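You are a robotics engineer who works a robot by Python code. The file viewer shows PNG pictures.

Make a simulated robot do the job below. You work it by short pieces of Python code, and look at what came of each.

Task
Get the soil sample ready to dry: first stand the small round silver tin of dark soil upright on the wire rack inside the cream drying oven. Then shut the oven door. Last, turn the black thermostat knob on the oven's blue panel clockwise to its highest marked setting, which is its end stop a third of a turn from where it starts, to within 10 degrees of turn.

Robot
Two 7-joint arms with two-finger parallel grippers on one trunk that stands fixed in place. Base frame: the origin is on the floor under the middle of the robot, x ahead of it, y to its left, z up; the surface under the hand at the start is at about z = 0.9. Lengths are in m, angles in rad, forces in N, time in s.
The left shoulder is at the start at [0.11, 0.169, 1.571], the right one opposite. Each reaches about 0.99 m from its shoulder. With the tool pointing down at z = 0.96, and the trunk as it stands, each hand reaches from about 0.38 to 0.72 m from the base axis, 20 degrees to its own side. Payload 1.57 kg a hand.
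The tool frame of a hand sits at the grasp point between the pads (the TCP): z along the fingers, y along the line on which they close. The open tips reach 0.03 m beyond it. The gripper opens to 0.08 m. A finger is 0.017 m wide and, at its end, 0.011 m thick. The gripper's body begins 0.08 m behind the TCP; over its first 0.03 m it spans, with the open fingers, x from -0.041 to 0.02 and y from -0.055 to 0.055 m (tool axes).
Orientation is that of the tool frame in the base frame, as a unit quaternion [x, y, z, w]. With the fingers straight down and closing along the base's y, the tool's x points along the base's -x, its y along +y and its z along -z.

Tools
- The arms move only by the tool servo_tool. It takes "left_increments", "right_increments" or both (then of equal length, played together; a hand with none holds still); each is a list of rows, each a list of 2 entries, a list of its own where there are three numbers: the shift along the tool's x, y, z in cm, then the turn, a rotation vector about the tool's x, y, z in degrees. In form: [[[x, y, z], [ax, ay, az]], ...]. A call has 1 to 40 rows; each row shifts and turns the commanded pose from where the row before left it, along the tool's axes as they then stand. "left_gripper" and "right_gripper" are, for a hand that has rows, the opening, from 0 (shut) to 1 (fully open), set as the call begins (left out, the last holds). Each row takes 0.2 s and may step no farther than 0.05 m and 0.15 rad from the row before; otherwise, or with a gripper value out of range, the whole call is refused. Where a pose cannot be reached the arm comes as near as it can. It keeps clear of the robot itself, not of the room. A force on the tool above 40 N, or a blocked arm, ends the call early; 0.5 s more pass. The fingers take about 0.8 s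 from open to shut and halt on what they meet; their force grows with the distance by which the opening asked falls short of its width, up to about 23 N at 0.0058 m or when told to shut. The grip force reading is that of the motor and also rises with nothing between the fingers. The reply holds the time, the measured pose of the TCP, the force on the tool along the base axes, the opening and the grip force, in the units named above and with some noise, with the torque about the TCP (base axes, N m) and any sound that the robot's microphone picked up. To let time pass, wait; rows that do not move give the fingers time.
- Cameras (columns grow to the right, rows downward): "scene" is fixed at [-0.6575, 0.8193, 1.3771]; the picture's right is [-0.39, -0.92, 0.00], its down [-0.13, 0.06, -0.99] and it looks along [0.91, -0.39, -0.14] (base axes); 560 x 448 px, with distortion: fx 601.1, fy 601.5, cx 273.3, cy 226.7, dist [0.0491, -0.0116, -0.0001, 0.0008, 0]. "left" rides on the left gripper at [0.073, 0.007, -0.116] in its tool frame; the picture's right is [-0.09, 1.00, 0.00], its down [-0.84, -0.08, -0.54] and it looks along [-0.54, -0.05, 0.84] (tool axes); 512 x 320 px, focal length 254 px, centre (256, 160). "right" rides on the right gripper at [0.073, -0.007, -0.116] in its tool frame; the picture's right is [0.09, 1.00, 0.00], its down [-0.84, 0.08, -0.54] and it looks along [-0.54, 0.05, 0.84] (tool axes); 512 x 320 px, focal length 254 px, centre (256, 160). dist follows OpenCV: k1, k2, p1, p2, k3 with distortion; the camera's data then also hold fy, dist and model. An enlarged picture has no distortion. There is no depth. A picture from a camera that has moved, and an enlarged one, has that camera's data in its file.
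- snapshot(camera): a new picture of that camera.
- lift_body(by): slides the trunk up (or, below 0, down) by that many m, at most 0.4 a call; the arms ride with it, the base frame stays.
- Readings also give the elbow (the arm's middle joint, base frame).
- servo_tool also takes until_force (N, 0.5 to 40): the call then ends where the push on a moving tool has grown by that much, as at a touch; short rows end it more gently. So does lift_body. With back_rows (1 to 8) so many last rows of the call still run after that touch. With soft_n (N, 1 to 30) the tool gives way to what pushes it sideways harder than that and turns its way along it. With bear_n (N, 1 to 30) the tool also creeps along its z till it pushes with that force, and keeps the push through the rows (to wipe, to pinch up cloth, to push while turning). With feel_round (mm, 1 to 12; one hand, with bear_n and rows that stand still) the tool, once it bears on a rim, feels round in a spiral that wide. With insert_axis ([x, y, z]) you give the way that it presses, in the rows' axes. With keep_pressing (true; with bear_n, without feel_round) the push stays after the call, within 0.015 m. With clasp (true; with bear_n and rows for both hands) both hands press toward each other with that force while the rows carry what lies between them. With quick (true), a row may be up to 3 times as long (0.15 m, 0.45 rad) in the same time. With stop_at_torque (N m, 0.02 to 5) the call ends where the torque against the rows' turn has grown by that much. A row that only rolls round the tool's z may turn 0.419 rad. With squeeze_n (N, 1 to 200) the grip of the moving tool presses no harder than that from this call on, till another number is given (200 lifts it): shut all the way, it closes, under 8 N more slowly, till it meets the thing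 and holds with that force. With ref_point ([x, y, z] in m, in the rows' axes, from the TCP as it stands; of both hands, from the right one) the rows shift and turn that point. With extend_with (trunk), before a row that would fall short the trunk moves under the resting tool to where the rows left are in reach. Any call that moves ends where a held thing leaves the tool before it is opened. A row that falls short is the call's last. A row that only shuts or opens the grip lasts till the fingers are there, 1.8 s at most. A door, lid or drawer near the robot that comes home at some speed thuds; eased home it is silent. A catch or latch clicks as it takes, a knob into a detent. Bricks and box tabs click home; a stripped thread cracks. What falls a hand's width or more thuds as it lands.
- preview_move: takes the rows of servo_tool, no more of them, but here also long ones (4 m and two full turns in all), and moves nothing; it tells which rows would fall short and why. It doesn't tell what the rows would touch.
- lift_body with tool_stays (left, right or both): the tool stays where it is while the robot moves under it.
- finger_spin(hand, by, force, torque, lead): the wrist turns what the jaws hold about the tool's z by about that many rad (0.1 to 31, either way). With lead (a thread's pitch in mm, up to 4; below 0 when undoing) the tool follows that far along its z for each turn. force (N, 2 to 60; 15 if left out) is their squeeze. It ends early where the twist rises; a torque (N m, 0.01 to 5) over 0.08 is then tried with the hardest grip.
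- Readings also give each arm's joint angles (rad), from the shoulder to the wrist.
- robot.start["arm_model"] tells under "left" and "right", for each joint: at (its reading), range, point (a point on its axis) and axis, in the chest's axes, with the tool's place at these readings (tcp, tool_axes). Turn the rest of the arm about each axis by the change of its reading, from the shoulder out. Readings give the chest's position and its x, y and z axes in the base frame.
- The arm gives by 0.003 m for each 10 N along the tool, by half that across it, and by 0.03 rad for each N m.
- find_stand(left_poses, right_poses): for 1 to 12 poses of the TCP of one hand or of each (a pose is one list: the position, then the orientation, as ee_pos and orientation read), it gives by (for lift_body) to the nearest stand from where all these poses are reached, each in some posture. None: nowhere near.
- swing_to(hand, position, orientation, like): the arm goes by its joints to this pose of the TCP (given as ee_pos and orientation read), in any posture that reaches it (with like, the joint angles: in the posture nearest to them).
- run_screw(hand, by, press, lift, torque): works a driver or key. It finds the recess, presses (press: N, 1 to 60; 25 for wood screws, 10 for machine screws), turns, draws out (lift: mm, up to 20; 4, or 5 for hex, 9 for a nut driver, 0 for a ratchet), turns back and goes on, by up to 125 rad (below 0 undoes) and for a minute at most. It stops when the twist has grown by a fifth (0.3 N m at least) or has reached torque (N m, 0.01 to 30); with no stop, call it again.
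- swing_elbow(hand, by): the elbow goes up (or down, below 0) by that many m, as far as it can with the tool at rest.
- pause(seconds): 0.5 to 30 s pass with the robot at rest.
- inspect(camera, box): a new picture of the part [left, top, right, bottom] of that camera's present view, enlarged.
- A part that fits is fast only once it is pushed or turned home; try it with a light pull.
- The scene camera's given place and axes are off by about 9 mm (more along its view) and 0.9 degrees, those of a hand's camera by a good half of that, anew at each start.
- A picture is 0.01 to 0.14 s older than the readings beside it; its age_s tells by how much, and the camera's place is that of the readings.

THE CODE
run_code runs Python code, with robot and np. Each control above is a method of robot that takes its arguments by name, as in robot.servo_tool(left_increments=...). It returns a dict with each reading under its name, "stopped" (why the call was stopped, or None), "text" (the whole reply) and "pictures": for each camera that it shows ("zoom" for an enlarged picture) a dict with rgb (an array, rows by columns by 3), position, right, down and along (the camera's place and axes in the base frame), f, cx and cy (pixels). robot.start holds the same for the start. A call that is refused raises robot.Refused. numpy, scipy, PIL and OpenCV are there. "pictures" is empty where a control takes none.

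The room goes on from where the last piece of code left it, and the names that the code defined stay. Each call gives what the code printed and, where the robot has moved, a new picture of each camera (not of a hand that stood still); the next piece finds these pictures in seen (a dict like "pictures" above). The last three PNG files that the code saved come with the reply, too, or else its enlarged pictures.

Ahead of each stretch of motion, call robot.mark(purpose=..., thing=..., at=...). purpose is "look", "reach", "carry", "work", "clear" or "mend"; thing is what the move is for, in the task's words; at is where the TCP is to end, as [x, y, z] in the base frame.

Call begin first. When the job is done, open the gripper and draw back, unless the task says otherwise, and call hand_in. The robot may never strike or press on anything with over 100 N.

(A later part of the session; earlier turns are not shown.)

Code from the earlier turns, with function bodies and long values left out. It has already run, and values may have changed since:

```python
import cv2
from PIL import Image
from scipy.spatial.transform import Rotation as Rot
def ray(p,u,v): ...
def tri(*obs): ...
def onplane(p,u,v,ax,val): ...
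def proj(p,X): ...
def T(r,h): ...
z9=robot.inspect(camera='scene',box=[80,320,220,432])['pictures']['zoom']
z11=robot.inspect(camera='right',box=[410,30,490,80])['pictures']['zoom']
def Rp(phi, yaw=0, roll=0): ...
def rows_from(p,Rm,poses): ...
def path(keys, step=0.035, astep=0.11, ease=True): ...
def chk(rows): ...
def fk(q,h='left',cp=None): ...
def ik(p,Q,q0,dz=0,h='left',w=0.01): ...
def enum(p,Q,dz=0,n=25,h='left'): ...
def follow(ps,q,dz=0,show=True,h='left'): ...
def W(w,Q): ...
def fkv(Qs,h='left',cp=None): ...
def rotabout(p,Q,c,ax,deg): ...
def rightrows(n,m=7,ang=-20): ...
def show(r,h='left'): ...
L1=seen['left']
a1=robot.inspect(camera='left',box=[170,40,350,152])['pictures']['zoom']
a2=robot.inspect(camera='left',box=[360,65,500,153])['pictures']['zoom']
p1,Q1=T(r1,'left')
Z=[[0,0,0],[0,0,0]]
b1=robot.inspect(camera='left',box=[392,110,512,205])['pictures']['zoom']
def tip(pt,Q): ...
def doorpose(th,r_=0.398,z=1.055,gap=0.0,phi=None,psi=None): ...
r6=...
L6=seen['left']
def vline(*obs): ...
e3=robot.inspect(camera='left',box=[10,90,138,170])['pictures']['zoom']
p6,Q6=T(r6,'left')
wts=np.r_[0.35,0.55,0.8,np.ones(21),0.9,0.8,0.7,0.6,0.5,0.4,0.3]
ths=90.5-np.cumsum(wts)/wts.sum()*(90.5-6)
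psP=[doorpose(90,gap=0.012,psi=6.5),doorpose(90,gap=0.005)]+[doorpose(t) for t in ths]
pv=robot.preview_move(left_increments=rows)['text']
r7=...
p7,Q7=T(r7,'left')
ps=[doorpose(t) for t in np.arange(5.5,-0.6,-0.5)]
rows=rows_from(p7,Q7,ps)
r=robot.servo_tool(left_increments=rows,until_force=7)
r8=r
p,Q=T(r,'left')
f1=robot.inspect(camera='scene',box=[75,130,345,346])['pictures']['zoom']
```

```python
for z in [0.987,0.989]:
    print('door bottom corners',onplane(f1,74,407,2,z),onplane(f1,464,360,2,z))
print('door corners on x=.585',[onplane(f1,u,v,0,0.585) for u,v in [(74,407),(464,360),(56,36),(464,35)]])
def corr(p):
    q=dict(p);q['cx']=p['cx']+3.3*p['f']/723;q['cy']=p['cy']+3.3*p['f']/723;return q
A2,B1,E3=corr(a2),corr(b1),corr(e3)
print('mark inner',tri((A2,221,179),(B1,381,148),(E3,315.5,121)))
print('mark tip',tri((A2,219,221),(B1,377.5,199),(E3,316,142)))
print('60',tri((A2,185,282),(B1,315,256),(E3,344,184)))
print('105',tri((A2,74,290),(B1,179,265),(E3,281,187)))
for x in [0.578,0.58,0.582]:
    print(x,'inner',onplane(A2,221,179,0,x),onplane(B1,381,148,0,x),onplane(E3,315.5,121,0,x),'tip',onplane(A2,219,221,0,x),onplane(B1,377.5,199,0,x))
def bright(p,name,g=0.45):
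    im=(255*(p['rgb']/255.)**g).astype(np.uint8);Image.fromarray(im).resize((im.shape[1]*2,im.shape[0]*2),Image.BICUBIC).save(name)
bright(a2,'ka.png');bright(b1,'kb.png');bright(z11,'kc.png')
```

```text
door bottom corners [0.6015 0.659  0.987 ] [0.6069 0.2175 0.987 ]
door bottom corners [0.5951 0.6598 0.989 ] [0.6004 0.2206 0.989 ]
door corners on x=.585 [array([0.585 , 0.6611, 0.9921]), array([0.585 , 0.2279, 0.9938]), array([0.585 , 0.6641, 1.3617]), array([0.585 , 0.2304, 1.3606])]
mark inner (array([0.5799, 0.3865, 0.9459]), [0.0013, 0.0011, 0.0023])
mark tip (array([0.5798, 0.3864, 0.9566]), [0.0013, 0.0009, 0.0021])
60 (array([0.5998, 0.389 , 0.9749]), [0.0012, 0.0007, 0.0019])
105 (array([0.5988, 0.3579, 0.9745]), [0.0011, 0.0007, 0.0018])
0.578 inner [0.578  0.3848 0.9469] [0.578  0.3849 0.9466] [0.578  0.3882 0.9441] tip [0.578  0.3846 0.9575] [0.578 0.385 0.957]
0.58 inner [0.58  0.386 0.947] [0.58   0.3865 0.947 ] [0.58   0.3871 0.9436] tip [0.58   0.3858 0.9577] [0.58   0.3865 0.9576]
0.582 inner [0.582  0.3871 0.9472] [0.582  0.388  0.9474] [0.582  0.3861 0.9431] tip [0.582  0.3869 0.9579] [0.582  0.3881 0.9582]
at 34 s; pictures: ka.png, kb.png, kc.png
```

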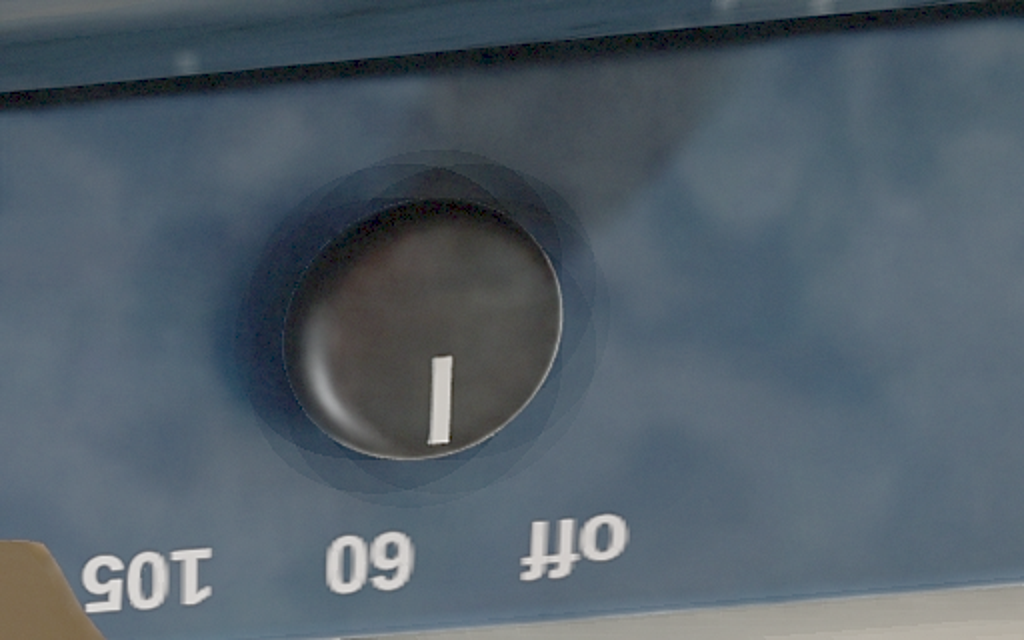

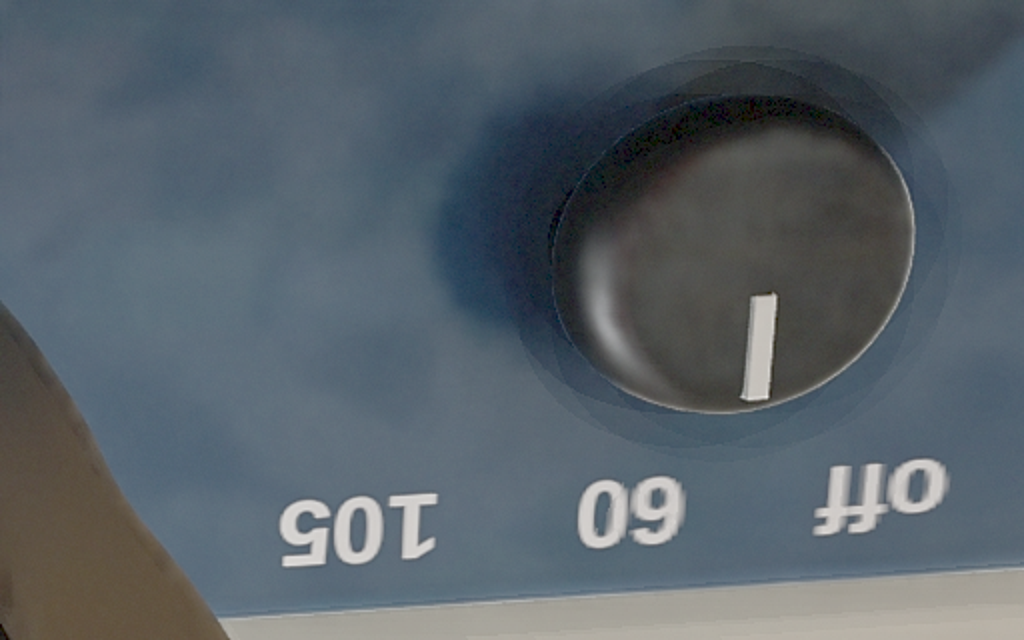

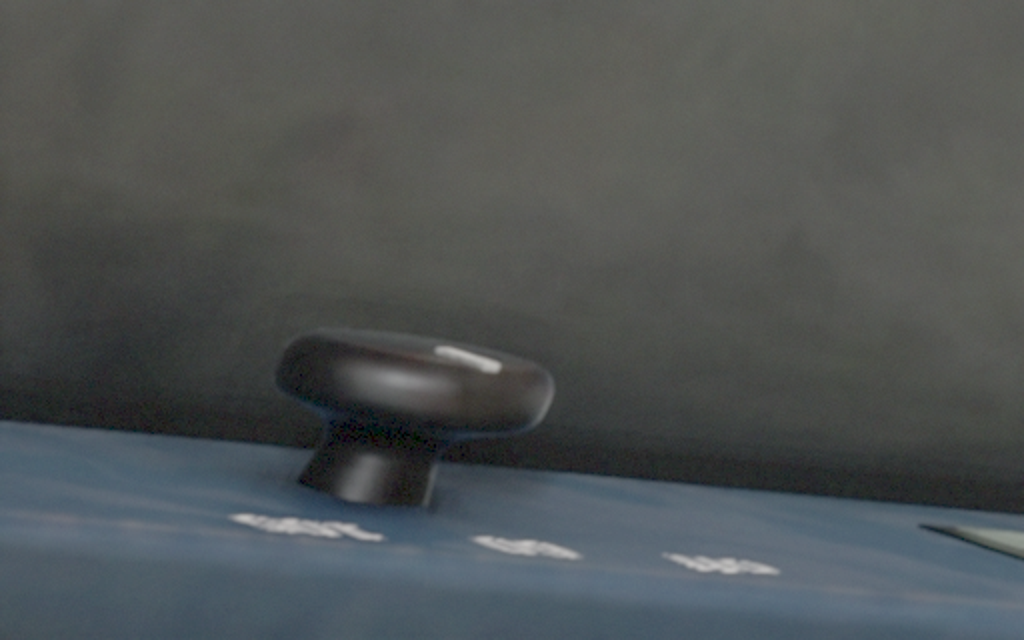

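```python
for x in [0.584,0.586]:
    print(x,onplane(A2,211.5,164.5,0,x),onplane(B1,366.5,127,0,x),onplane(E3,320,116.5,0,x))
print('top/bot',onplane(A2,220,99.5,0,0.585),onplane(A2,205,229.5,0,0.585),onplane(B1,378,48,0,0.585),onplane(B1,357,206.5,0,0.585))
print('R cam',[onplane(z11,u/2,v/2,2,0.9425) for u,v in [(276,372),(555,390),(420,350),(365,490)]])
K=np.array([0.585,0.3865,0.9437])
def knobpose(roll,tilt=35,lead=0.021,back=0.0,K=None):
    K=globals()['K'] if K is None else K
    Q=Rp(tilt,0,roll);return (K-(lead+back)*Q[:,2],Q)
def hull(gap):
    P=[];N=[]
    for sy in [-1,1]:
        for x in [-0.0085,0.0085]:
            P+=[[x,sy*(gap/2+0.011),0.03],[x,sy*gap/2,0.03],[x,sy*(gap/2+0.016),0.0],[x,sy*(gap/2+0.018),-0.07]];N+=['tip','tipin','mid','root']
        for x in [-0.041,0.02]:
            for z in [-0.08,-0.11]: P.append([x,sy*0.055,z]);N.append('body')
    return np.array(P),N
def clear(p,Q,gap):
    P,N=hull(gap);Wd=P@Q.T+p
    out={}
    for w_,n in zip(Wd,N):
        d=w_[2]-0.901 if w_[0]>0.455 else np.hypot(0.46-w_[0],max(w_[2]-0.901,0))
        out[n]=min(out.get(n,1),round(float(d),4))
    cam=p+Q@np.array([0.073,0.007,-0.116])
    return out,'maxx',round(float(Wd[:,0].max()),4),'cam',cam.round(3)
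for tilt in [30,35,40]:
    for roll in [-60,0,60]:
        print(tilt,roll,clear(*knobpose(roll,tilt),0.046))
```

```text
0.584 [0.584  0.3858 0.9434] [0.584  0.3864 0.9432] [0.584  0.3873 0.9403]
0.586 [0.586  0.3869 0.9434] [0.586  0.388  0.9436] [0.586  0.3862 0.9398]
top/bot [0.585  0.388  0.9272] [0.585  0.3851 0.9601] [0.585  0.3884 0.9273] [0.585  0.3864 0.9603]
R cam [array([0.586 , 0.3613, 0.9425]), array([0.5846, 0.4017, 0.9425]), array([0.5813, 0.3801, 0.9425]), array([0.6002, 0.3815, 0.9425])]
30 -60 ({'tip': 0.0073, 'tipin': 0.0169, 'mid': 0.0105, 'root': 0.0263, 'body': 0.0117}, 'maxx', 0.597, 'cam', array([0.43 , 0.395, 0.94 ]))
30 0 ({'tip': 0.0308, 'tipin': 0.0308, 'mid': 0.0458, 'root': 0.0808, 'body': 0.0759}, 'maxx', 0.597, 'cam', array([0.43 , 0.394, 0.949]))
30 60 ({'tip': 0.0073, 'tipin': 0.0169, 'mid': 0.0105, 'root': 0.0263, 'body': 0.0117}, 'maxx', 0.597, 'cam', array([0.43 , 0.385, 0.952]))
35 -60 ({'tip': 0.0072, 'tipin': 0.0167, 'mid': 0.0115, 'root': 0.0298, 'body': 0.0158}, 'maxx', 0.5972, 'cam', array([0.431, 0.406, 0.947]))
35 0 ({'tip': 0.0306, 'tipin': 0.0306, 'mid': 0.0478, 'root': 0.0879, 'body': 0.0842}, 'maxx', 0.5972, 'cam', array([0.431, 0.394, 0.962]))
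35 60 ({'tip': 0.0072, 'tipin': 0.0167, 'mid': 0.0115, 'root': 0.0298, 'body': 0.0158}, 'maxx', 0.5972, 'cam', array([0.431, 0.374, 0.959]))
40 -60 ({'tip': 0.0071, 'tipin': 0.0166, 'mid': 0.0124, 'root': 0.0332, 'body': 0.0199}, 'maxx', 0.5974, 'cam', array([0.433, 0.418, 0.954]))
40 0 ({'tip': 0.0304, 'tipin': 0.0304, 'mid': 0.0497, 'root': 0.0947, 'body': 0.0923}, 'maxx', 0.5974, 'cam', array([0.433, 0.394, 0.976]))
40 60 ({'tip': 0.0071, 'tipin': 0.0166, 'mid': 0.0124, 'root': 0.0332, 'body': 0.0199}, 'maxx', 0.5974, 'cam', array([0.433, 0.362, 0.966]))
at 34 s; pictures: none, as the robot has not moved
```

```python
K=np.array([0.585,0.387,0.9437])
p8,Q8=T(r8,'left');q8=np.array(r8['left_joint angles'])
TL=36;LD=0.022
def up(pq,d): return (pq[0]+[0,0,d],pq[1])
for d in [0.0,0.08,0.12]:
    preK=knobpose(-61,TL,LD,0.045)
    ps=path([(p8,Q8),(p8+[-0.025,0.012,0],Rp(24,-3,-6)),up(preK,d)],step=0.035)
    turn=[up(knobpose(a,TL,LD),d) for a in np.arange(-61,66,14)]
    print('trunk down',d)
    o=follow(ps,q8,show=False);print(np.round(o[-1][0],2),o[-1][1])
    o=follow(turn,o[-1][0])
    print(robot.preview_move(left_increments=rows_from(p8,Q8,ps+turn))['text'])
```

```text
trunk down 0.0
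[ 1.21  0.2   0.02  0.08  1.22 -0.52 -1.12] 0.007366919369518684
1 [0.567 0.398 0.95 ] q [ 1.1   0.2   0.03  0.06  1.3  -0.48 -1.15] e 0.0162 elb [0.26 0.43 1.16] wr [0.39 0.49 1.03]
2 [0.567 0.396 0.953] q [ 0.95  0.17  0.1   0.14  1.37 -0.48 -1.11] e 0.0003 elb [0.26 0.41 1.15] wr [0.39 0.49 1.04]
3 [0.567 0.394 0.955] q [ 0.77  0.13  0.2   0.23  1.46 -0.44 -0.99] e 0.0003 elb [0.24 0.38 1.14] wr [0.39 0.46 1.06]
4 [0.567 0.391 0.956] q [ 0.62  0.1   0.27  0.29  1.46 -0.37 -0.92] e 0.0002 elb [0.23 0.36 1.14] wr [0.39 0.43 1.08]
5 [0.567 0.388 0.957] q [ 0.44  0.07  0.35  0.33  1.39 -0.3  -0.82] e 0.0002 elb [0.22 0.35 1.15] wr [0.39 0.4  1.08]
6 [0.567 0.385 0.956] q [ 0.12  0.03  0.47  0.31  1.34 -0.19 -0.69] e 0.0004 elb [0.23 0.34 1.18] wr [0.39 0.37 1.08]
7 [0.567 0.382 0.956] q [-0.26 -0.02  0.56  0.23  1.48 -0.09 -0.77] e 0.0005 elb [0.26 0.31 1.21] wr [0.39 0.33 1.07]
8 [0.567 0.379 0.954] q [-0.51 -0.03  0.56  0.15  1.57 -0.02 -0.94] e 0.0002 elb [0.28 0.27 1.21] wr [0.39 0.3  1.05]
9 [0.567 0.377 0.952] q [-0.59 -0.01  0.51  0.11  1.51  0.04 -1.14] e 0.0001 elb [0.3  0.24 1.19] wr [0.39 0.28 1.03]
10 [0.567 0.375 0.949] q [-0.49  0.03  0.44  0.1   1.32  0.11 -1.36] e 0.0002 elb [0.31 0.23 1.17] wr [0.39 0.26 1.  ]
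every row is in reach
trunk down 0.08
[ 1.16  0.15  0.06  0.28  1.39 -0.59 -0.48] 3.421159371945289e-05
1 [0.567 0.398 1.03 ] q [ 1.1   0.15  0.03  0.26  1.32 -0.56 -0.54] e 0.0001 elb [0.24 0.4  1.13] wr [0.39 0.51 1.09]
2 [0.567 0.396 1.033] q [ 1.02  0.13  0.08  0.34  1.3  -0.54 -0.47] e 0.0001 elb [0.23 0.38 1.13] wr [0.39 0.49 1.12]
3 [0.567 0.394 1.035] q [ 0.94  0.12  0.12  0.41  1.24 -0.52 -0.42] e 0.0001 elb [0.23 0.37 1.12] wr [0.39 0.46 1.14]
4 [0.567 0.391 1.036] q [ 0.86  0.1   0.15  0.47  1.12 -0.5  -0.37] e 0.0001 elb [0.22 0.36 1.12] wr [0.39 0.43 1.16]
5 [0.567 0.388 1.037] q [ 0.77  0.08  0.18  0.52  0.95 -0.48 -0.34] e 0.0001 elb [0.22 0.34 1.12] wr [0.39 0.4  1.16]
6 [0.567 0.385 1.036] q [ 0.66  0.06  0.19  0.56  0.72 -0.47 -0.35] e 0.0001 elb [0.21 0.32 1.11] wr [0.39 0.37 1.16]
7 [0.567 0.382 1.036] q [ 0.52  0.03  0.19  0.58  0.45 -0.44 -0.4 ] e 0.0001 elb [0.21 0.29 1.11] wr [0.39 0.33 1.15]
8 [0.567 0.379 1.034] q [ 0.37  0.01  0.17  0.57  0.14 -0.41 -0.49] e 0.0001 elb [0.21 0.26 1.1 ] wr [0.39 0.3  1.14]
9 [0.567 0.377 1.032] q [ 0.25 -0.01  0.12  0.55 -0.18 -0.35 -0.58] e 0.0002 elb [0.21 0.22 1.09] wr [0.39 0.28 1.11]
10 [0.567 0.375 1.029] q [ 0.21 -0.01  0.03  0.51 -0.49 -0.26 -0.68] e 0.0002 elb [0.22 0.18 1.08] wr [0.39 0.26 1.08]
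every row is in reach
trunk down 0.12
[ 1.14  0.15  0.08  0.33  1.47 -0.6  -0.28] 1.9306797831520333e-05
1 [0.567 0.398 1.07 ] q [ 1.07  0.15  0.06  0.32  1.4  -0.57 -0.31] e 0.0000 elb [0.24 0.4  1.13] wr [0.39 0.51 1.13]
2 [0.567 0.396 1.073] q [ 1.    0.14  0.1   0.38  1.36 -0.55 -0.27] e 0.0001 elb [0.23 0.39 1.13] wr [0.39 0.49 1.16]
3 [0.567 0.394 1.075] q [ 0.94  0.13  0.14  0.45  1.29 -0.54 -0.22] e 0.0001 elb [0.23 0.39 1.13] wr [0.39 0.46 1.18]
4 [0.567 0.391 1.076] q [ 0.86  0.12  0.18  0.51  1.17 -0.53 -0.18] e 0.0001 elb [0.22 0.38 1.13] wr [0.39 0.43 1.2 ]
5 [0.567 0.388 1.077] q [ 0.78  0.1   0.21  0.56  1.   -0.52 -0.17] e 0.0001 elb [0.22 0.37 1.13] wr [0.39 0.4  1.2 ]
6 [0.567 0.385 1.076] q [ 0.66  0.08  0.23  0.6   0.79 -0.51 -0.18] e 0.0001 elb [0.22 0.35 1.13] wr [0.39 0.37 1.2 ]
7 [0.567 0.382 1.076] q [ 0.52  0.05  0.25  0.61  0.51 -0.5  -0.25] e 0.0001 elb [0.22 0.32 1.12] wr [0.39 0.33 1.19]
8 [0.567 0.379 1.074] q [ 0.35  0.02  0.24  0.61  0.2  -0.46 -0.34] e 0.0001 elb [0.21 0.29 1.11] wr [0.39 0.3  1.18]
9 [0.567 0.377 1.072] q [ 0.19 -0.01  0.21  0.59 -0.13 -0.41 -0.44] e 0.0002 elb [0.21 0.25 1.1 ] wr [0.39 0.28 1.15]
10 [0.567 0.375 1.069] q [ 0.08 -0.02  0.14  0.55 -0.47 -0.35 -0.52] e 0.0002 elb [0.21 0.21 1.09] wr [0.39 0.26 1.12]
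every row is in reach
at 34 s; pictures: scene
```

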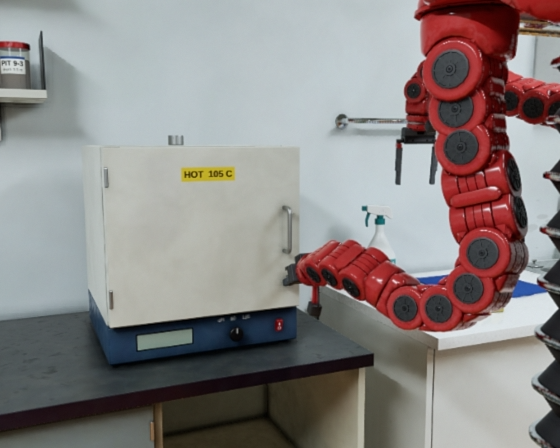

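```python
preK=knobpose(-61,TL,LD,0.04)
ps=path([(p8,Q8),(p8+[-0.022,0.012,0],Rp(24,-3,-6)),up(preK,0.08)],step=0.035,astep=0.12)
rows=rows_from(p8,Q8,ps);print(chk(rows))
print('max tip x',[round(float((hull(0.046)[0]@Q.T+p)[:,0].max()),3) for p,Q in ps])
robot.mark(purpose='reach',thing='black thermostat knob',at=[float(x) for x in knobpose(-61,TL,LD)[0]])
r=robot.servo_tool(left_increments=rows,left_gripper=0.58);show(r)
if r['stopped'] is None:
    r=robot.lift_body(by=-0.08);show(r)
r9=r;print(preK[0])
```

```text
(12, np.float64(1.73), np.float64(6.07))
max tip x [0.574, 0.564, 0.564, 0.563, 0.563, 0.563, 0.563, 0.563, 0.563, 0.564, 0.564, 0.564]
None | t 36.8 pos [0.5341, 0.418, 1.0414] F [0.2, 0.5, -0.5] Tq [0.0, 0.04, -0.02] gap 0.0469 gf 0.0
  q [1.162, 0.15, -0.007, 0.283, 1.269, -0.571, -0.457] elbow [0.2121, 0.3908, 1.1257] chest [0.0028, -0.0003, 1.4832]
  axes [[-0.584, -0.711, -0.391], [-0.004, 0.484, -0.875], [0.812, -0.509, -0.286]]
None | t 38.2 pos [0.5348, 0.4189, 0.9614] F [-0.7, 0.0, -0.3] Tq [-0.02, 0.0, -0.02] gap 0.0469 gf 0.1
  q [1.161, 0.148, -0.005, 0.284, 1.271, -0.571, -0.454] elbow [0.2088, 0.3892, 1.0487] chest [0.0035, 0.001, 1.4043]
  axes [[-0.584, -0.711, -0.391], [-0.004, 0.484, -0.875], [0.812, -0.509, -0.286]]
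[0.5348 0.4189 0.9614]
at 38 s; pictures: scene, right, left
```

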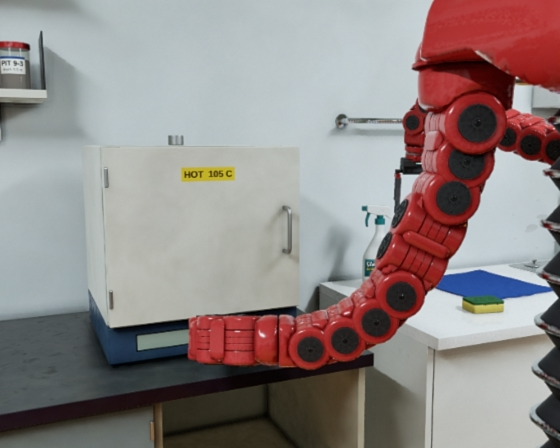

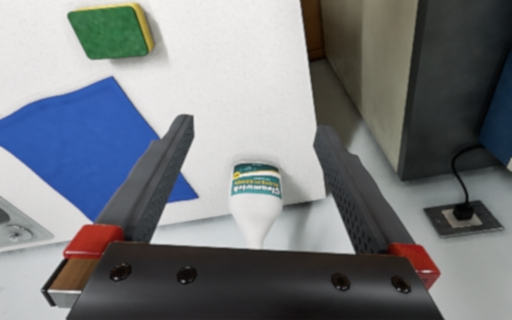

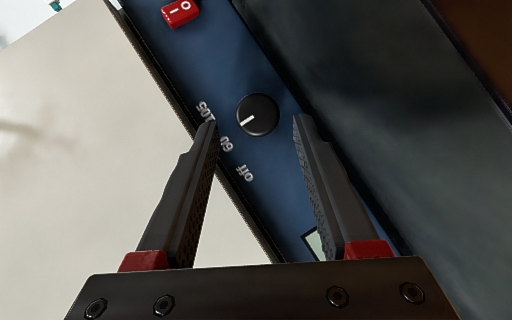

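```python
g1=robot.inspect(camera='left',box=[192,76,320,156])['pictures']['zoom']
bright(g1,'kd.png',0.6)
p9,Q9=T(r9,'left')
print('K px (x2)',2*proj(corr(g1),K))
for sg in [-1,1]:
    for x in [-0.0085,0.0085]:
        print(sg,x,2*proj(corr(g1),p9+Q9@np.array([x,sg*0.0469/2,0.03])))
```

```text
K px (x2) [542.8229 289.3762]
-1 -0.0085 [276.1863 559.6037]
-1 0.0085 [242.6096 371.5875]
1 -0.0085 [842.5459 514.411 ]
1 0.0085 [841.4565 321.06  ]
at 38 s; pictures: kd.png
```

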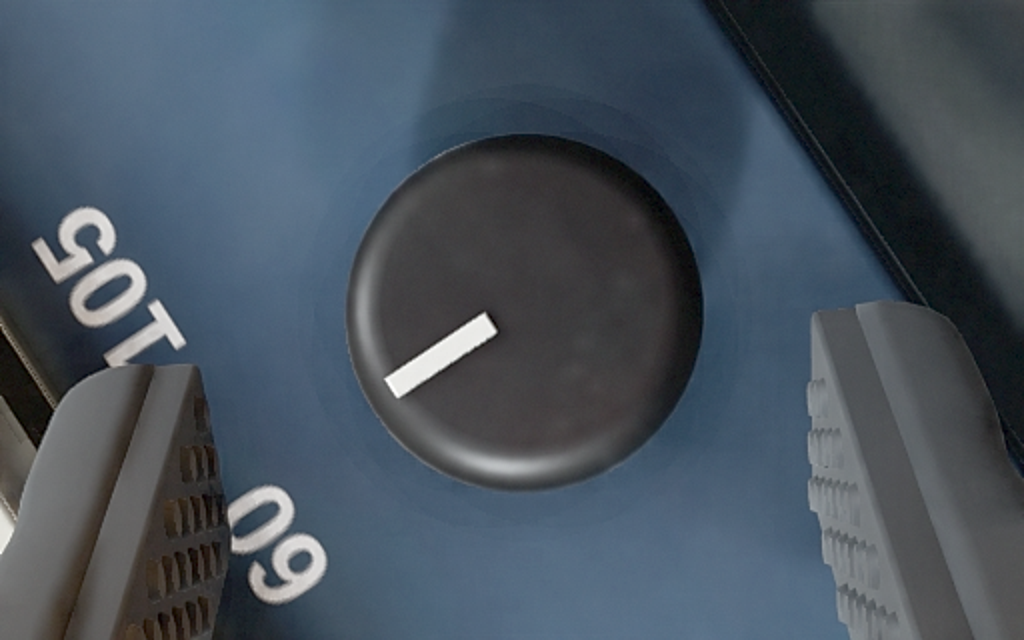

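```python
def camtool(pic,p,Q): return Q.T@(np.array(pic['position'])-p),Q.T@np.array(pic['along']),Q.T@np.array(pic['right'])
print('L1',camtool(L1,p1,Q1));print('a1',camtool(a1,p1,Q1))
print('r9 seen',camtool(seen['left'],p9,Q9));print('g1',camtool(g1,p9,Q9))
print(g1['position'],g1['f'],g1['cx'],g1['cy'])
for i in range(4):
    rr=robot.snapshot(camera='left');pp=rr['pictures']['left']
    print(pp['position'],pp['along'],rr.get('left_ee_pos'),rr.get('time_s'))
print(rr['text'])
```

```text
L1 (array([ 0.0698,  0.0078, -0.1152]), array([-0.538 , -0.0531,  0.8414]), array([-0.0929,  0.9957,  0.0034]))
a1 (array([ 0.0698,  0.0078, -0.1152]), array([-0.538 , -0.0531,  0.8414]), array([-0.0929,  0.9957,  0.0034]))
r9 seen (array([ 0.0725,  0.0043, -0.1176]), array([-0.5398, -0.0483,  0.8404]), array([-0.0902,  0.9959, -0.0006]))
g1 (array([ 0.0725,  0.0043, -0.1176]), array([-0.5398, -0.0483,  0.8404]), array([-0.0902,  0.9959, -0.0006]))
[0.397  0.4293 0.9629] 1017.3 256.0 336.0
[0.397  0.4293 0.9629] [ 0.9976 -0.0675  0.0135] None None
[0.397  0.4293 0.9629] [ 0.9976 -0.0675  0.0135] None None
[0.397  0.4293 0.9629] [ 0.9976 -0.0675  0.0135] None None
[0.397  0.4293 0.9629] [ 0.9976 -0.0675  0.0135] None None
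taken
at 38 s; pictures: none, as the robot has not moved
```

```python
sh=np.array([-0.24,0.04,3.82])
w=np.array([1,1,1,1,1,1,1,0.6]);w=w/w.sum()
rows=[[list(map(float,sh*x)),[0,0,0]] for x in w]
r=robot.servo_tool(left_increments=rows,until_force=5);show(r);r10=r
g2=robot.inspect(camera='left',box=[192,96,320,176])['pictures']['zoom']
bright(g2,'ke.png',0.6)
print(camtool(g2,*T(r,'left')))
```

```text
None | t 40.5 pos [0.5654, 0.3993, 0.952] F [0.0, -0.2, -0.3] Tq [-0.01, 0.01, -0.02] gap 0.0469 gf 0.0
  q [1.101, 0.154, -0.028, 0.267, 1.229, -0.539, -0.483] elbow [0.2323, 0.3823, 1.0464] chest [0.0031, 0.0009, 1.4045]
  axes [[-0.584, -0.711, -0.391], [-0.004, 0.484, -0.875], [0.812, -0.509, -0.286]]
(array([ 0.0707,  0.0074, -0.1175]), array([-0.5402, -0.0493,  0.84  ]), array([-0.0924,  0.9958, -0.0009]))
at 40 s; pictures: scene, left, ke.png
```

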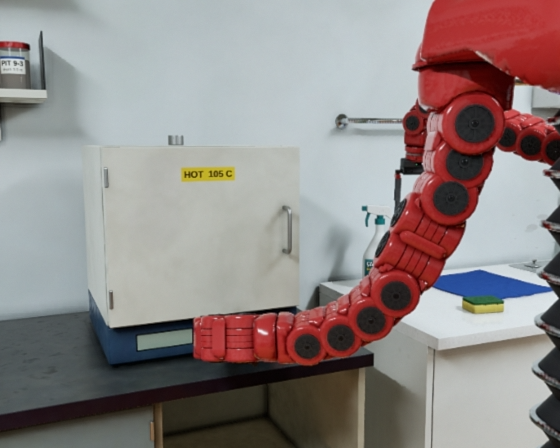

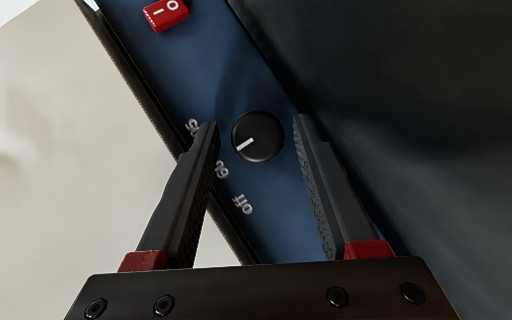

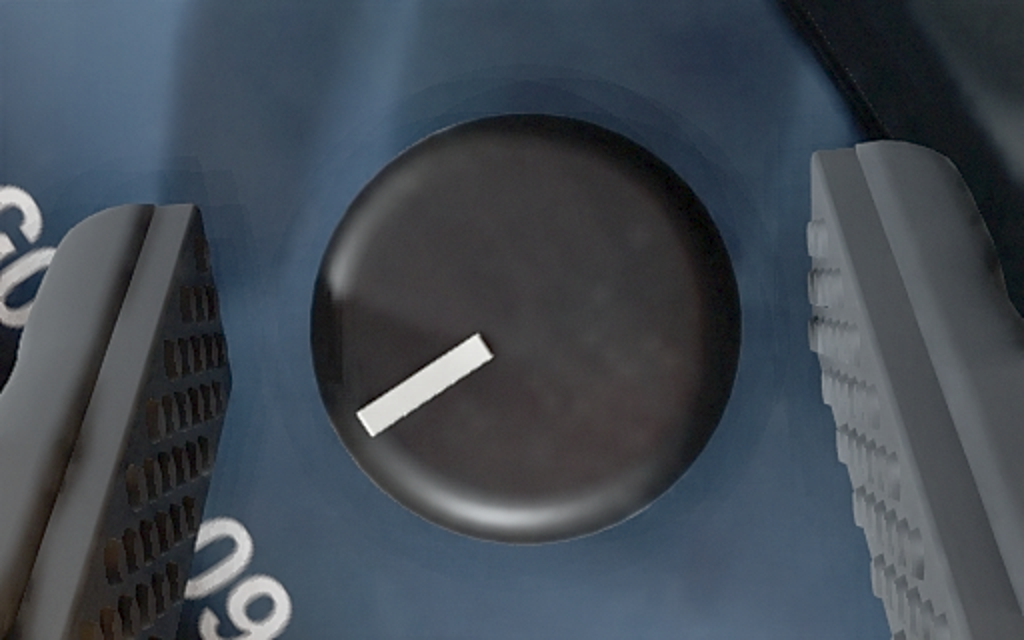

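```python
robot.mark(purpose='work',thing='black thermostat knob',at=[0.567,0.377,0.952])
r=robot.servo_tool(left_increments=[[[0,0.07,0],[0,0,0]]]+[Z]*4,left_gripper=0.0,squeeze_n=15);show(r);r11=r
g3=robot.inspect(camera='left',box=[192,96,320,176])['pictures']['zoom']
bright(g3,'kf.png',0.6)
p11,Q11=T(r,'left')
kt=np.array([-0.0007,0,0.0216]);ax=Q11.T@np.array([1.,0,0]);print(ax,p11+Q11@kt)
def turnrows(degs,kt=kt,ax=ax):
    rows=[]
    for d in degs:
        M=Rot.from_rotvec(np.radians(d)*ax).as_matrix()
        rows.append([list(map(float,(kt-M@kt)*100)),list(map(float,d*ax))])
    return rows
print(robot.preview_move(left_increments=turnrows([5]*25))['text'])
```

```text
None | t 42.2 pos [0.5665, 0.4007, 0.9516] F [-1.2, 1.2, 1.6] Tq [0.01, -0.04, 0.01] gap 0.0338 gf 13.5
  q [1.101, 0.155, -0.028, 0.264, 1.229, -0.539, -0.485] elbow [0.232, 0.3821, 1.0448] chest [0.0025, -0.0002, 1.4044]
  axes [[-0.586, -0.71, -0.39], [-0.005, 0.485, -0.875], [0.81, -0.51, -0.288]]
[-0.5858 -0.0052  0.8104] [0.5844 0.3902 0.9457]
every row is in reach
at 42 s; pictures: scene, left, kf.png
```

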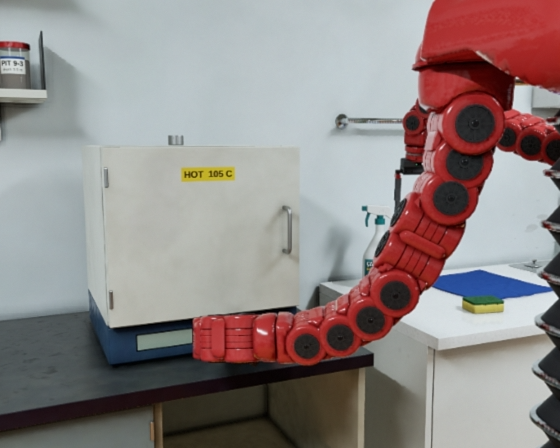

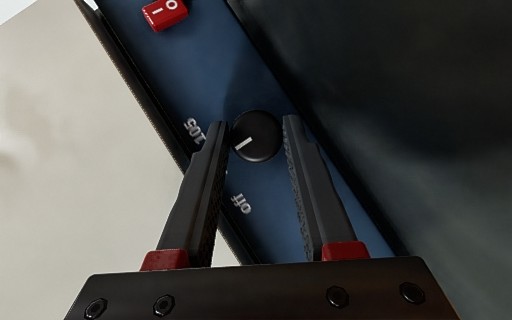

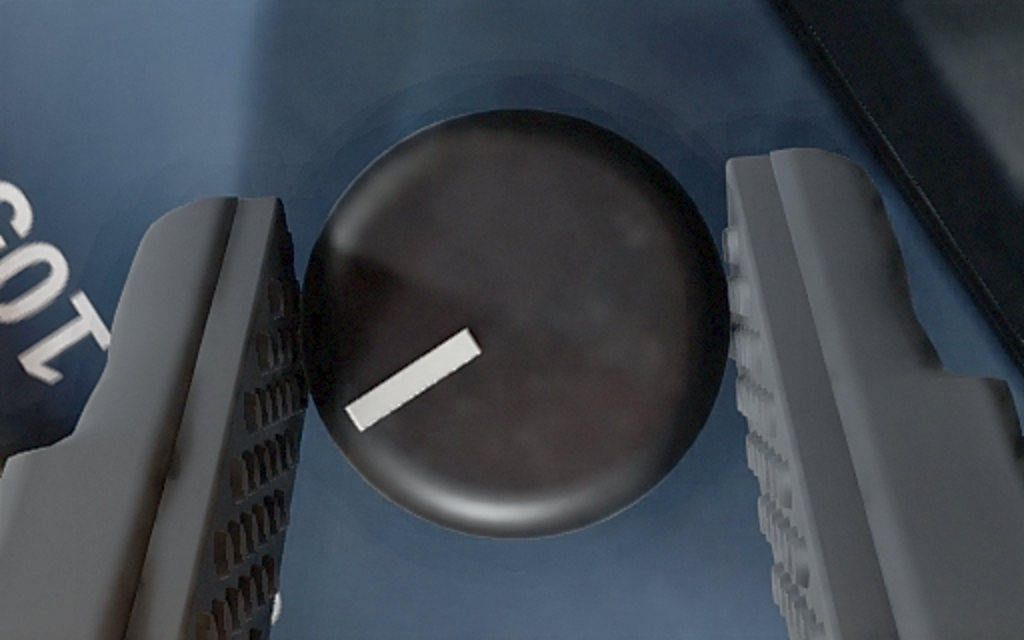

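```python
kt=np.array([-0.0004,0,0.0218])
degs=[2,4]+[6]*15+[5,4,3,2]
print(sum(degs))
r=robot.servo_tool(left_increments=turnrows(degs,kt,ax),stop_at_torque=0.35);show(r);r12=r;print(r['text'])
g4=robot.inspect(camera='left',box=[192,96,320,176])['pictures']['zoom']
bright(g4,'kg.png',0.6)
p12,Q12=T(r,'left');print(np.degrees(Rot.from_matrix(Q12@Q11.T).as_rotvec()),p12+Q12@kt)
```

```text
110
None | t 47.0 pos [0.5661, 0.3799, 0.9534] F [0.3, -0.4, -1.8] Tq [-0.03, -0.11, 0.07] gap 0.0338 gf 13.8
  q [0.264, -0.059, 0.129, 0.501, -0.241, -0.237, -0.419] elbow [0.1742, 0.2329, 1.0193] chest [0.003, -0.0007, 1.4044]
  axes [[-0.582, 0.608, -0.539], [-0.01, 0.658, 0.753], [0.813, 0.444, -0.377]]
time_s: 47.0
left_ee_pos: [0.5661, 0.3799, 0.9534]
left_orientation: [0.185, 0.809, 0.37, 0.418]
left_wrist_force: [0.3, -0.4, -1.8]
left_wrist_torque: [-0.03, -0.11, 0.07]
left_finger_gap: 0.0338
left_gripper_force: 13.8
left_joint angles: [0.264, -0.059, 0.129, 0.501, -0.241, -0.237, -0.419]
left_elbow: [0.1742, 0.2329, 1.0193]
right_ee_pos: [0.6668, -0.1466, 1.2151]
right_orientation: [0.173, 0.983, -0.014, 0.067]
right_wrist_force: [-0.5, -0.9, 0.1]
right_wrist_torque: [-0.02, -0.01, -0.01]
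right_finger_gap: 0.0799
right_gripper_force: 0.1
right_joint angles: [0.897, 0.609, -0.614, 0.115, 0.166, -0.668, 0.759]
right_elbow: [0.4587, -0.2148, 1.4203]
left joints allow a turn about the tool's z of: [3.665, -5.411]
trunk travel left (down, up): [-0.803, 0.087]
chest position: [0.003, -0.0007, 1.4044]
chest axes: [[1.0, 0.0002, -0.0026], [-0.0002, 1.0, -0.0002], [0.0026, 0.0002, 1.0]]
heard: click
[109.8605  -0.259    0.3503] [0.5841 0.3893 0.9454]
at 47 s; pictures: scene, left, kg.png
```

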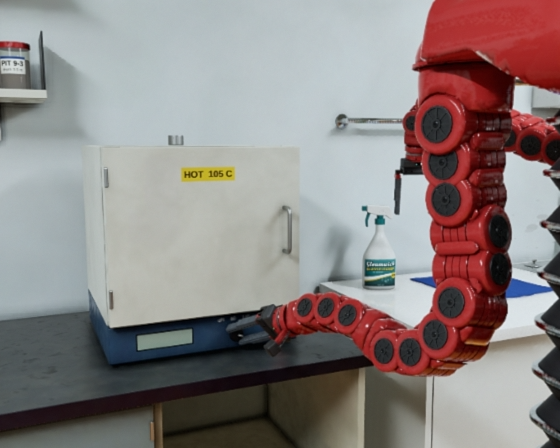

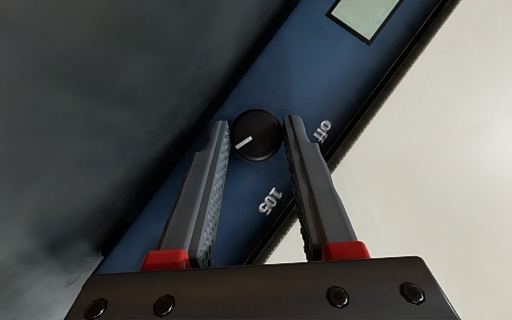

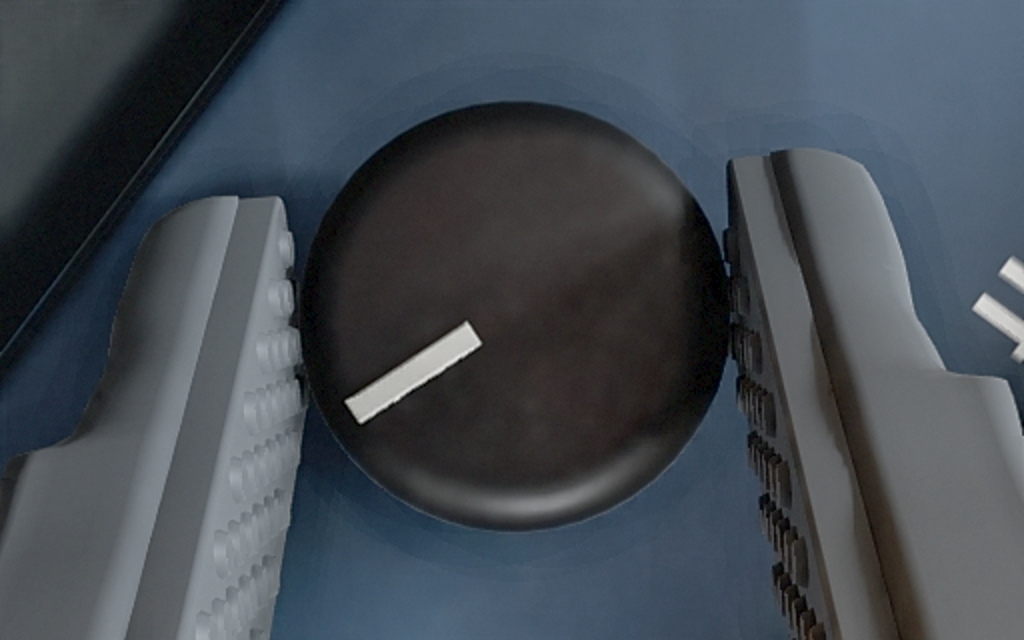

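```python
r=robot.servo_tool(left_increments=turnrows([2,2,2,1.5,1.5,1,1,1,1,1],kt,ax),stop_at_torque=0.12);show(r);r13=r;print(r['text'].split('chest axes')[1])
g5=robot.inspect(camera='left',box=[192,96,320,176])['pictures']['zoom']
bright(g5,'kh.png',0.6)
p13,Q13=T(r,'left');print(np.degrees(Rot.from_matrix(Q13@Q11.T).as_rotvec()),p13+Q13@kt)
def markangle(pic,cx,cy,rad,thr=0.6):
    g=pic['rgb'].astype(float).mean(2);yy,xx=np.mgrid[:g.shape[0],:g.shape[1]]
    m=np.hypot(xx-cx,yy-cy)<rad;m&=g>thr*g[m].max()
    n,lab,st,_=cv2.connectedComponentsWithStats(m.astype(np.uint8));m=lab==1+np.argmax(st[1:,4])
    P=np.array([onplane(pic,u,v,0,0.58)[1:] for v,u in np.argwhere(m)])
    d=np.linalg.svd(P-P.mean(0),full_matrices=False)[2][0]
    return np.degrees(np.arctan2(-d[0],d[1]))%180
print([round(markangle(g,257,160,98,0.75),1) for g in [g3,g4,g5]])
```

```text
stopped in row 9 (left hand): the torque grew by the amount asked; the commanded pose is now the measured one | t 49.1 pos [0.5668, 0.3791, 0.951] F [3.0, -1.6, 1.7] Tq [0.03, 0.09, -0.08] gap 0.0335 gf 14.3
  q [0.239, -0.059, 0.065, 0.476, -0.532, -0.19, -0.426] elbow [0.1724, 0.2077, 1.0057] chest [0.0035, -0.001, 1.4041]
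  axes [[-0.581, 0.698, -0.418], [-0.003, 0.512, 0.859], [0.814, 0.5, -0.295]]
: [[1.0, 0.0, -0.0023], [0.0, 1.0, 0.0003], [0.0023, -0.0003, 1.0]]
heard: click
stopped in row 9 (left hand): the torque grew by the amount asked; the commanded pose is now the measured one
[120.2013  -0.4356  -0.1275] [0.5848 0.3897 0.9447]
[np.float64(0.8), np.float64(105.5), np.float64(113.2)]
at 49 s; pictures: scene, left, kh.png
```

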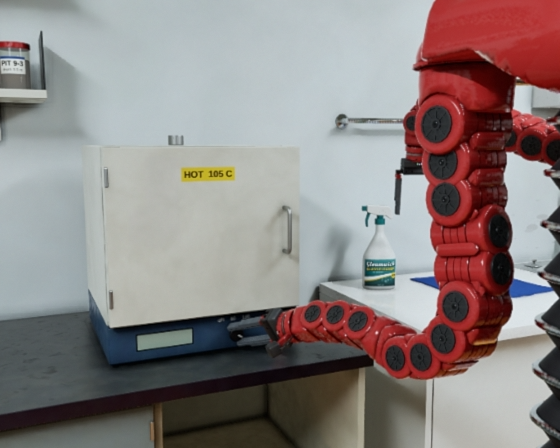

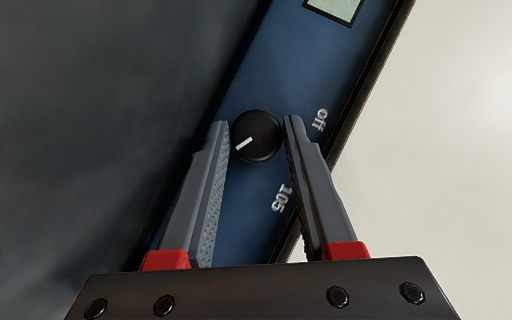

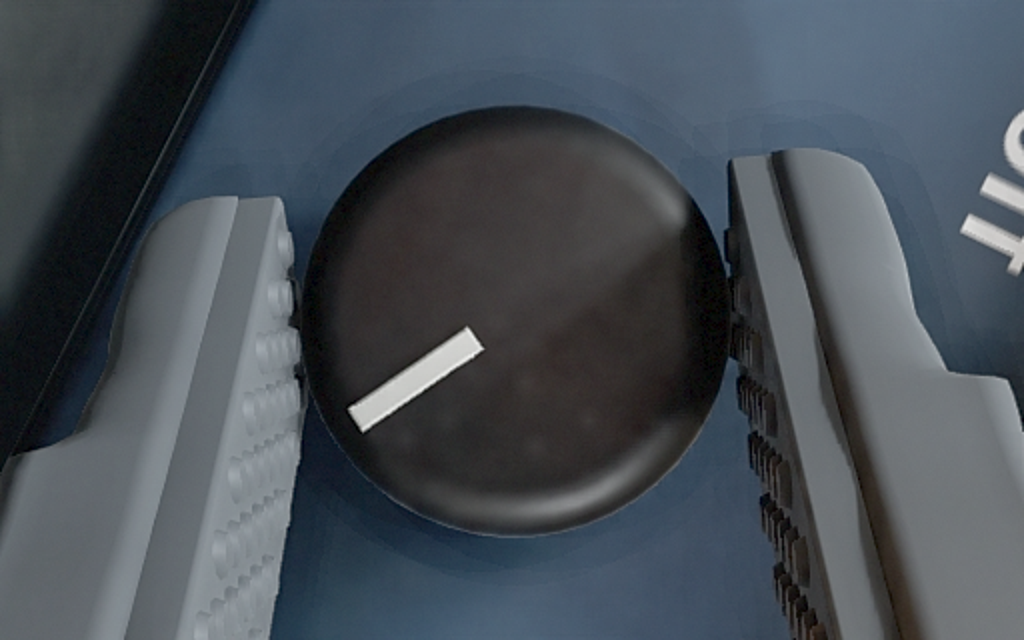

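```python
endp=np.array([0.44,0.29,1.04]);endQ=Rp(28,5,15)
robot.mark(purpose='clear',thing='black thermostat knob',at=[float(x) for x in endp])
mid=(p13-0.06*Q13[:,2]+[0,0,0.012],Rp(36,0,52))
psA=path([(p13,Q13),(p13-0.025*Q13[:,2],Q13),mid],step=0.02,ease=False)
psB=path([mid,(endp,endQ)],step=0.035)
pv=robot.preview_move(left_increments=rows_from(p13,Q13,psA+psB))['text'];print(pv)
print([clear(p,Q,0.047)[0] for p,Q in psA],clear(*mid,0.08))
r=robot.servo_tool(left_increments=[Z],left_gripper=0.58);show(r)
if r['left_finger_gap']>0.043 and 'every row' in pv:
    r=robot.servo_tool(left_increments=rows_from(p13,Q13,psA));show(r)
    h1=robot.inspect(camera='left',box=[176,60,336,160])['pictures']['zoom']
    if r['stopped'] is None:
        r=robot.servo_tool(left_increments=rows_from(*mid,psB),left_gripper=1.0);show(r);print(r['text'].split('chest axes')[1])
h2=robot.inspect(camera='scene',box=[215,305,295,350])['pictures']['zoom']
h3=robot.inspect(camera='scene',box=[75,130,345,380])['pictures']['zoom']
```

```text
left hand would fall short: row 8, 9, 10, 11, 12 (row 8: joint 4 at its end (1 is at the shoulder); short by 0.014 m and 0.087 rad; no clear posture reaches the last pose from here; it does with the tool turned by [-0.244, 0.105, -0.454] rad about the base axes; with extend_with the robot looks for a place from which the rows are in reach)
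[{'tip': 0.0123, 'tipin': 0.0217, 'mid': 0.0168, 'root': 0.0358, 'body': 0.0223}, {'tip': 0.0184, 'tipin': 0.0277, 'mid': 0.0234, 'root': 0.0433, 'body': 0.0299}, {'tip': 0.0268, 'tipin': 0.0358, 'mid': 0.0327, 'root': 0.0546, 'body': 0.0422}, {'tip': 0.0374, 'tipin': 0.0461, 'mid': 0.0443, 'root': 0.0681, 'body': 0.0584}] ({'tip': 0.0244, 'tipin': 0.0331, 'mid': 0.0313, 'root': 0.0551, 'body': 0.0584}, 'maxx', 0.5472, 'cam', array([0.381, 0.346, 0.992]))
None | t 49.9 pos [0.5667, 0.3796, 0.9506] F [0.4, -0.7, -0.8] Tq [-0.01, 0.0, -0.02] gap 0.0466 gf 0.2
  q [0.239, -0.059, 0.068, 0.476, -0.525, -0.192, -0.426] elbow [0.1731, 0.211, 1.0083] chest [0.0036, -0.0005, 1.4041]
  axes [[-0.581, 0.695, -0.424], [-0.008, 0.516, 0.857], [0.814, 0.501, -0.294]]
at 50 s; pictures: scene, left, 099_zoom.png, 100_zoom.png
```

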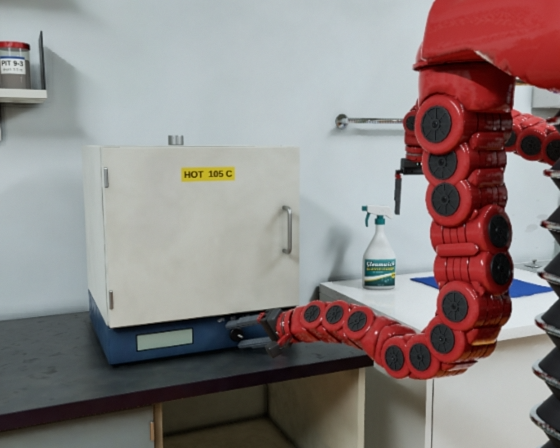

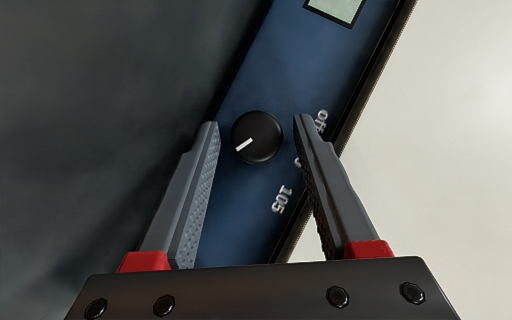

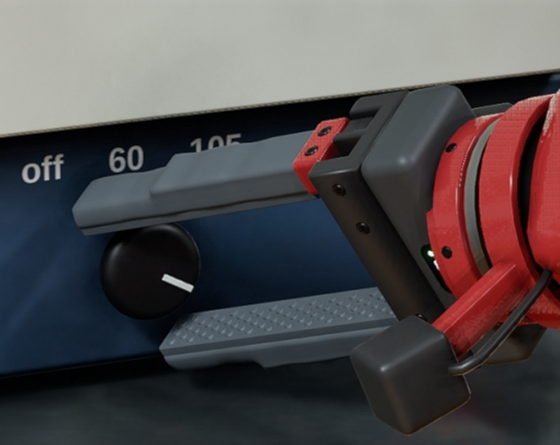

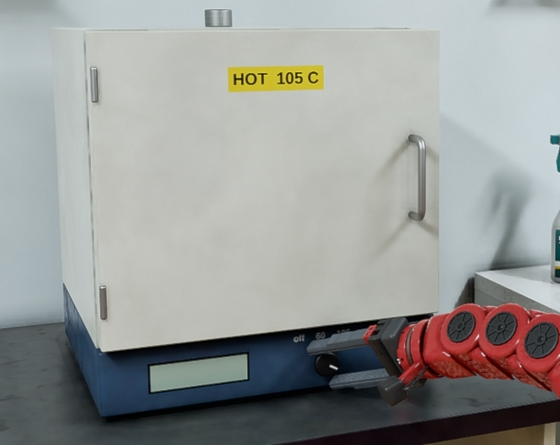

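```python
p14,Q14=T(r,'left')
best=None
for endp,endQ in [(np.array([0.45,0.305,0.99]),Rp(32,0,58)),(np.array([0.46,0.315,0.985]),Rp(32,0,60)),(np.array([0.475,0.325,0.985]),Rp(34,0,60))]:
    mid=(p14-0.055*Q14[:,2]+[0,0,0.004],Q14)
    psA=path([(p14,Q14),mid],step=0.018,ease=False)
    psB=path([mid,(endp,endQ)],step=0.03)
    pv=robot.preview_move(left_increments=rows_from(p14,Q14,psA+psB))['text']
    o=follow(psA+psB,np.array(r['left_joint angles']),dz=-0.08,show=False)
    print(endp,pv,np.round(o[-1][0],2),clear(*mid,0.08)[0],clear(endp,endQ,0.08)[0])
    if 'every row' in pv and best is None: best=(endp,endQ,mid,psA,psB)
```

```text
[0.45  0.305 0.99 ] every row is in reach [ 0.01 -0.15  0.06  0.64 -0.56 -0.34 -0.48] {'tip': 0.0137, 'tipin': 0.0231, 'mid': 0.0182, 'root': 0.0371, 'body': 0.0404} {'tip': 0.0335, 'tipin': 0.0428, 'mid': 0.0404, 'root': 0.0906, 'body': 0.1004}
[0.46  0.315 0.985] every row is in reach [ 0.04 -0.14  0.07  0.63 -0.56 -0.32 -0.48] {'tip': 0.0137, 'tipin': 0.0231, 'mid': 0.0182, 'root': 0.0371, 'body': 0.0404} {'tip': 0.0283, 'tipin': 0.0378, 'mid': 0.0319, 'root': 0.0783, 'body': 0.088}
[0.475 0.325 0.985] every row is in reach [ 0.04 -0.12  0.09  0.62 -0.55 -0.35 -0.48] {'tip': 0.0137, 'tipin': 0.0231, 'mid': 0.0182, 'root': 0.0371, 'body': 0.0404} {'tip': 0.0279, 'tipin': 0.0374, 'mid': 0.032, 'root': 0.0685, 'body': 0.0803}
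at 50 s; pictures: scene
```

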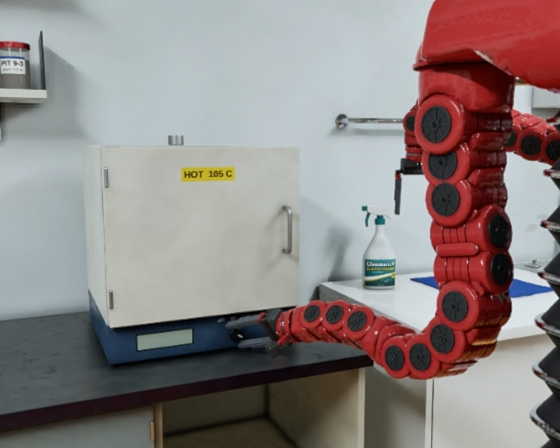

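```python
endp,endQ,mid,psA,psB=best
robot.mark(purpose='clear',thing='black thermostat knob',at=[float(x) for x in endp])
r=robot.servo_tool(left_increments=rows_from(p14,Q14,psA));show(r)
if r['stopped'] is None:
    r=robot.servo_tool(left_increments=rows_from(*mid,psB),left_gripper=1.0);show(r);print(r['text'].split('chest axes')[1])
h2=robot.inspect(camera='scene',box=[210,300,295,355])['pictures']['zoom']
h3=robot.inspect(camera='scene',box=[75,130,345,380])['pictures']['zoom']
h1=robot.inspect(camera='left',box=[190,50,350,150])['pictures']['zoom']
```

```text
None | t 51.3 pos [0.5216, 0.3512, 0.9715] F [0.1, 0.8, 0.3] Tq [0.0, 0.05, -0.03] gap 0.0466 gf 0.0
  q [0.204, -0.12, 0.056, 0.543, -0.553, -0.225, -0.438] elbow [0.1289, 0.1891, 1.0144] chest [0.0033, -0.0007, 1.4041]
  axes [[-0.583, 0.696, -0.419], [-0.003, 0.514, 0.858], [0.812, 0.501, -0.298]]
None | t 52.8 pos [0.4491, 0.3055, 0.9909] F [-0.1, 0.5, 0.6] Tq [0.02, 0.01, 0.01] gap 0.0797 gf 0.1
  q [0.11, -0.222, -0.01, 0.613, -0.649, -0.204, -0.438] elbow [0.0461, 0.1588, 1.0331] chest [0.0011, -0.0007, 1.4041]
  axes [[-0.532, 0.719, -0.447], [0.0, 0.528, 0.849], [0.847, 0.451, -0.281]]
: [[1.0, 0.0, -0.002], [0.0, 1.0, 0.0001], [0.002, -0.0001, 1.0]]
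at 53 s; pictures: scene, left, 108_zoom.png, 109_zoom.png, 110_zoom.png
```

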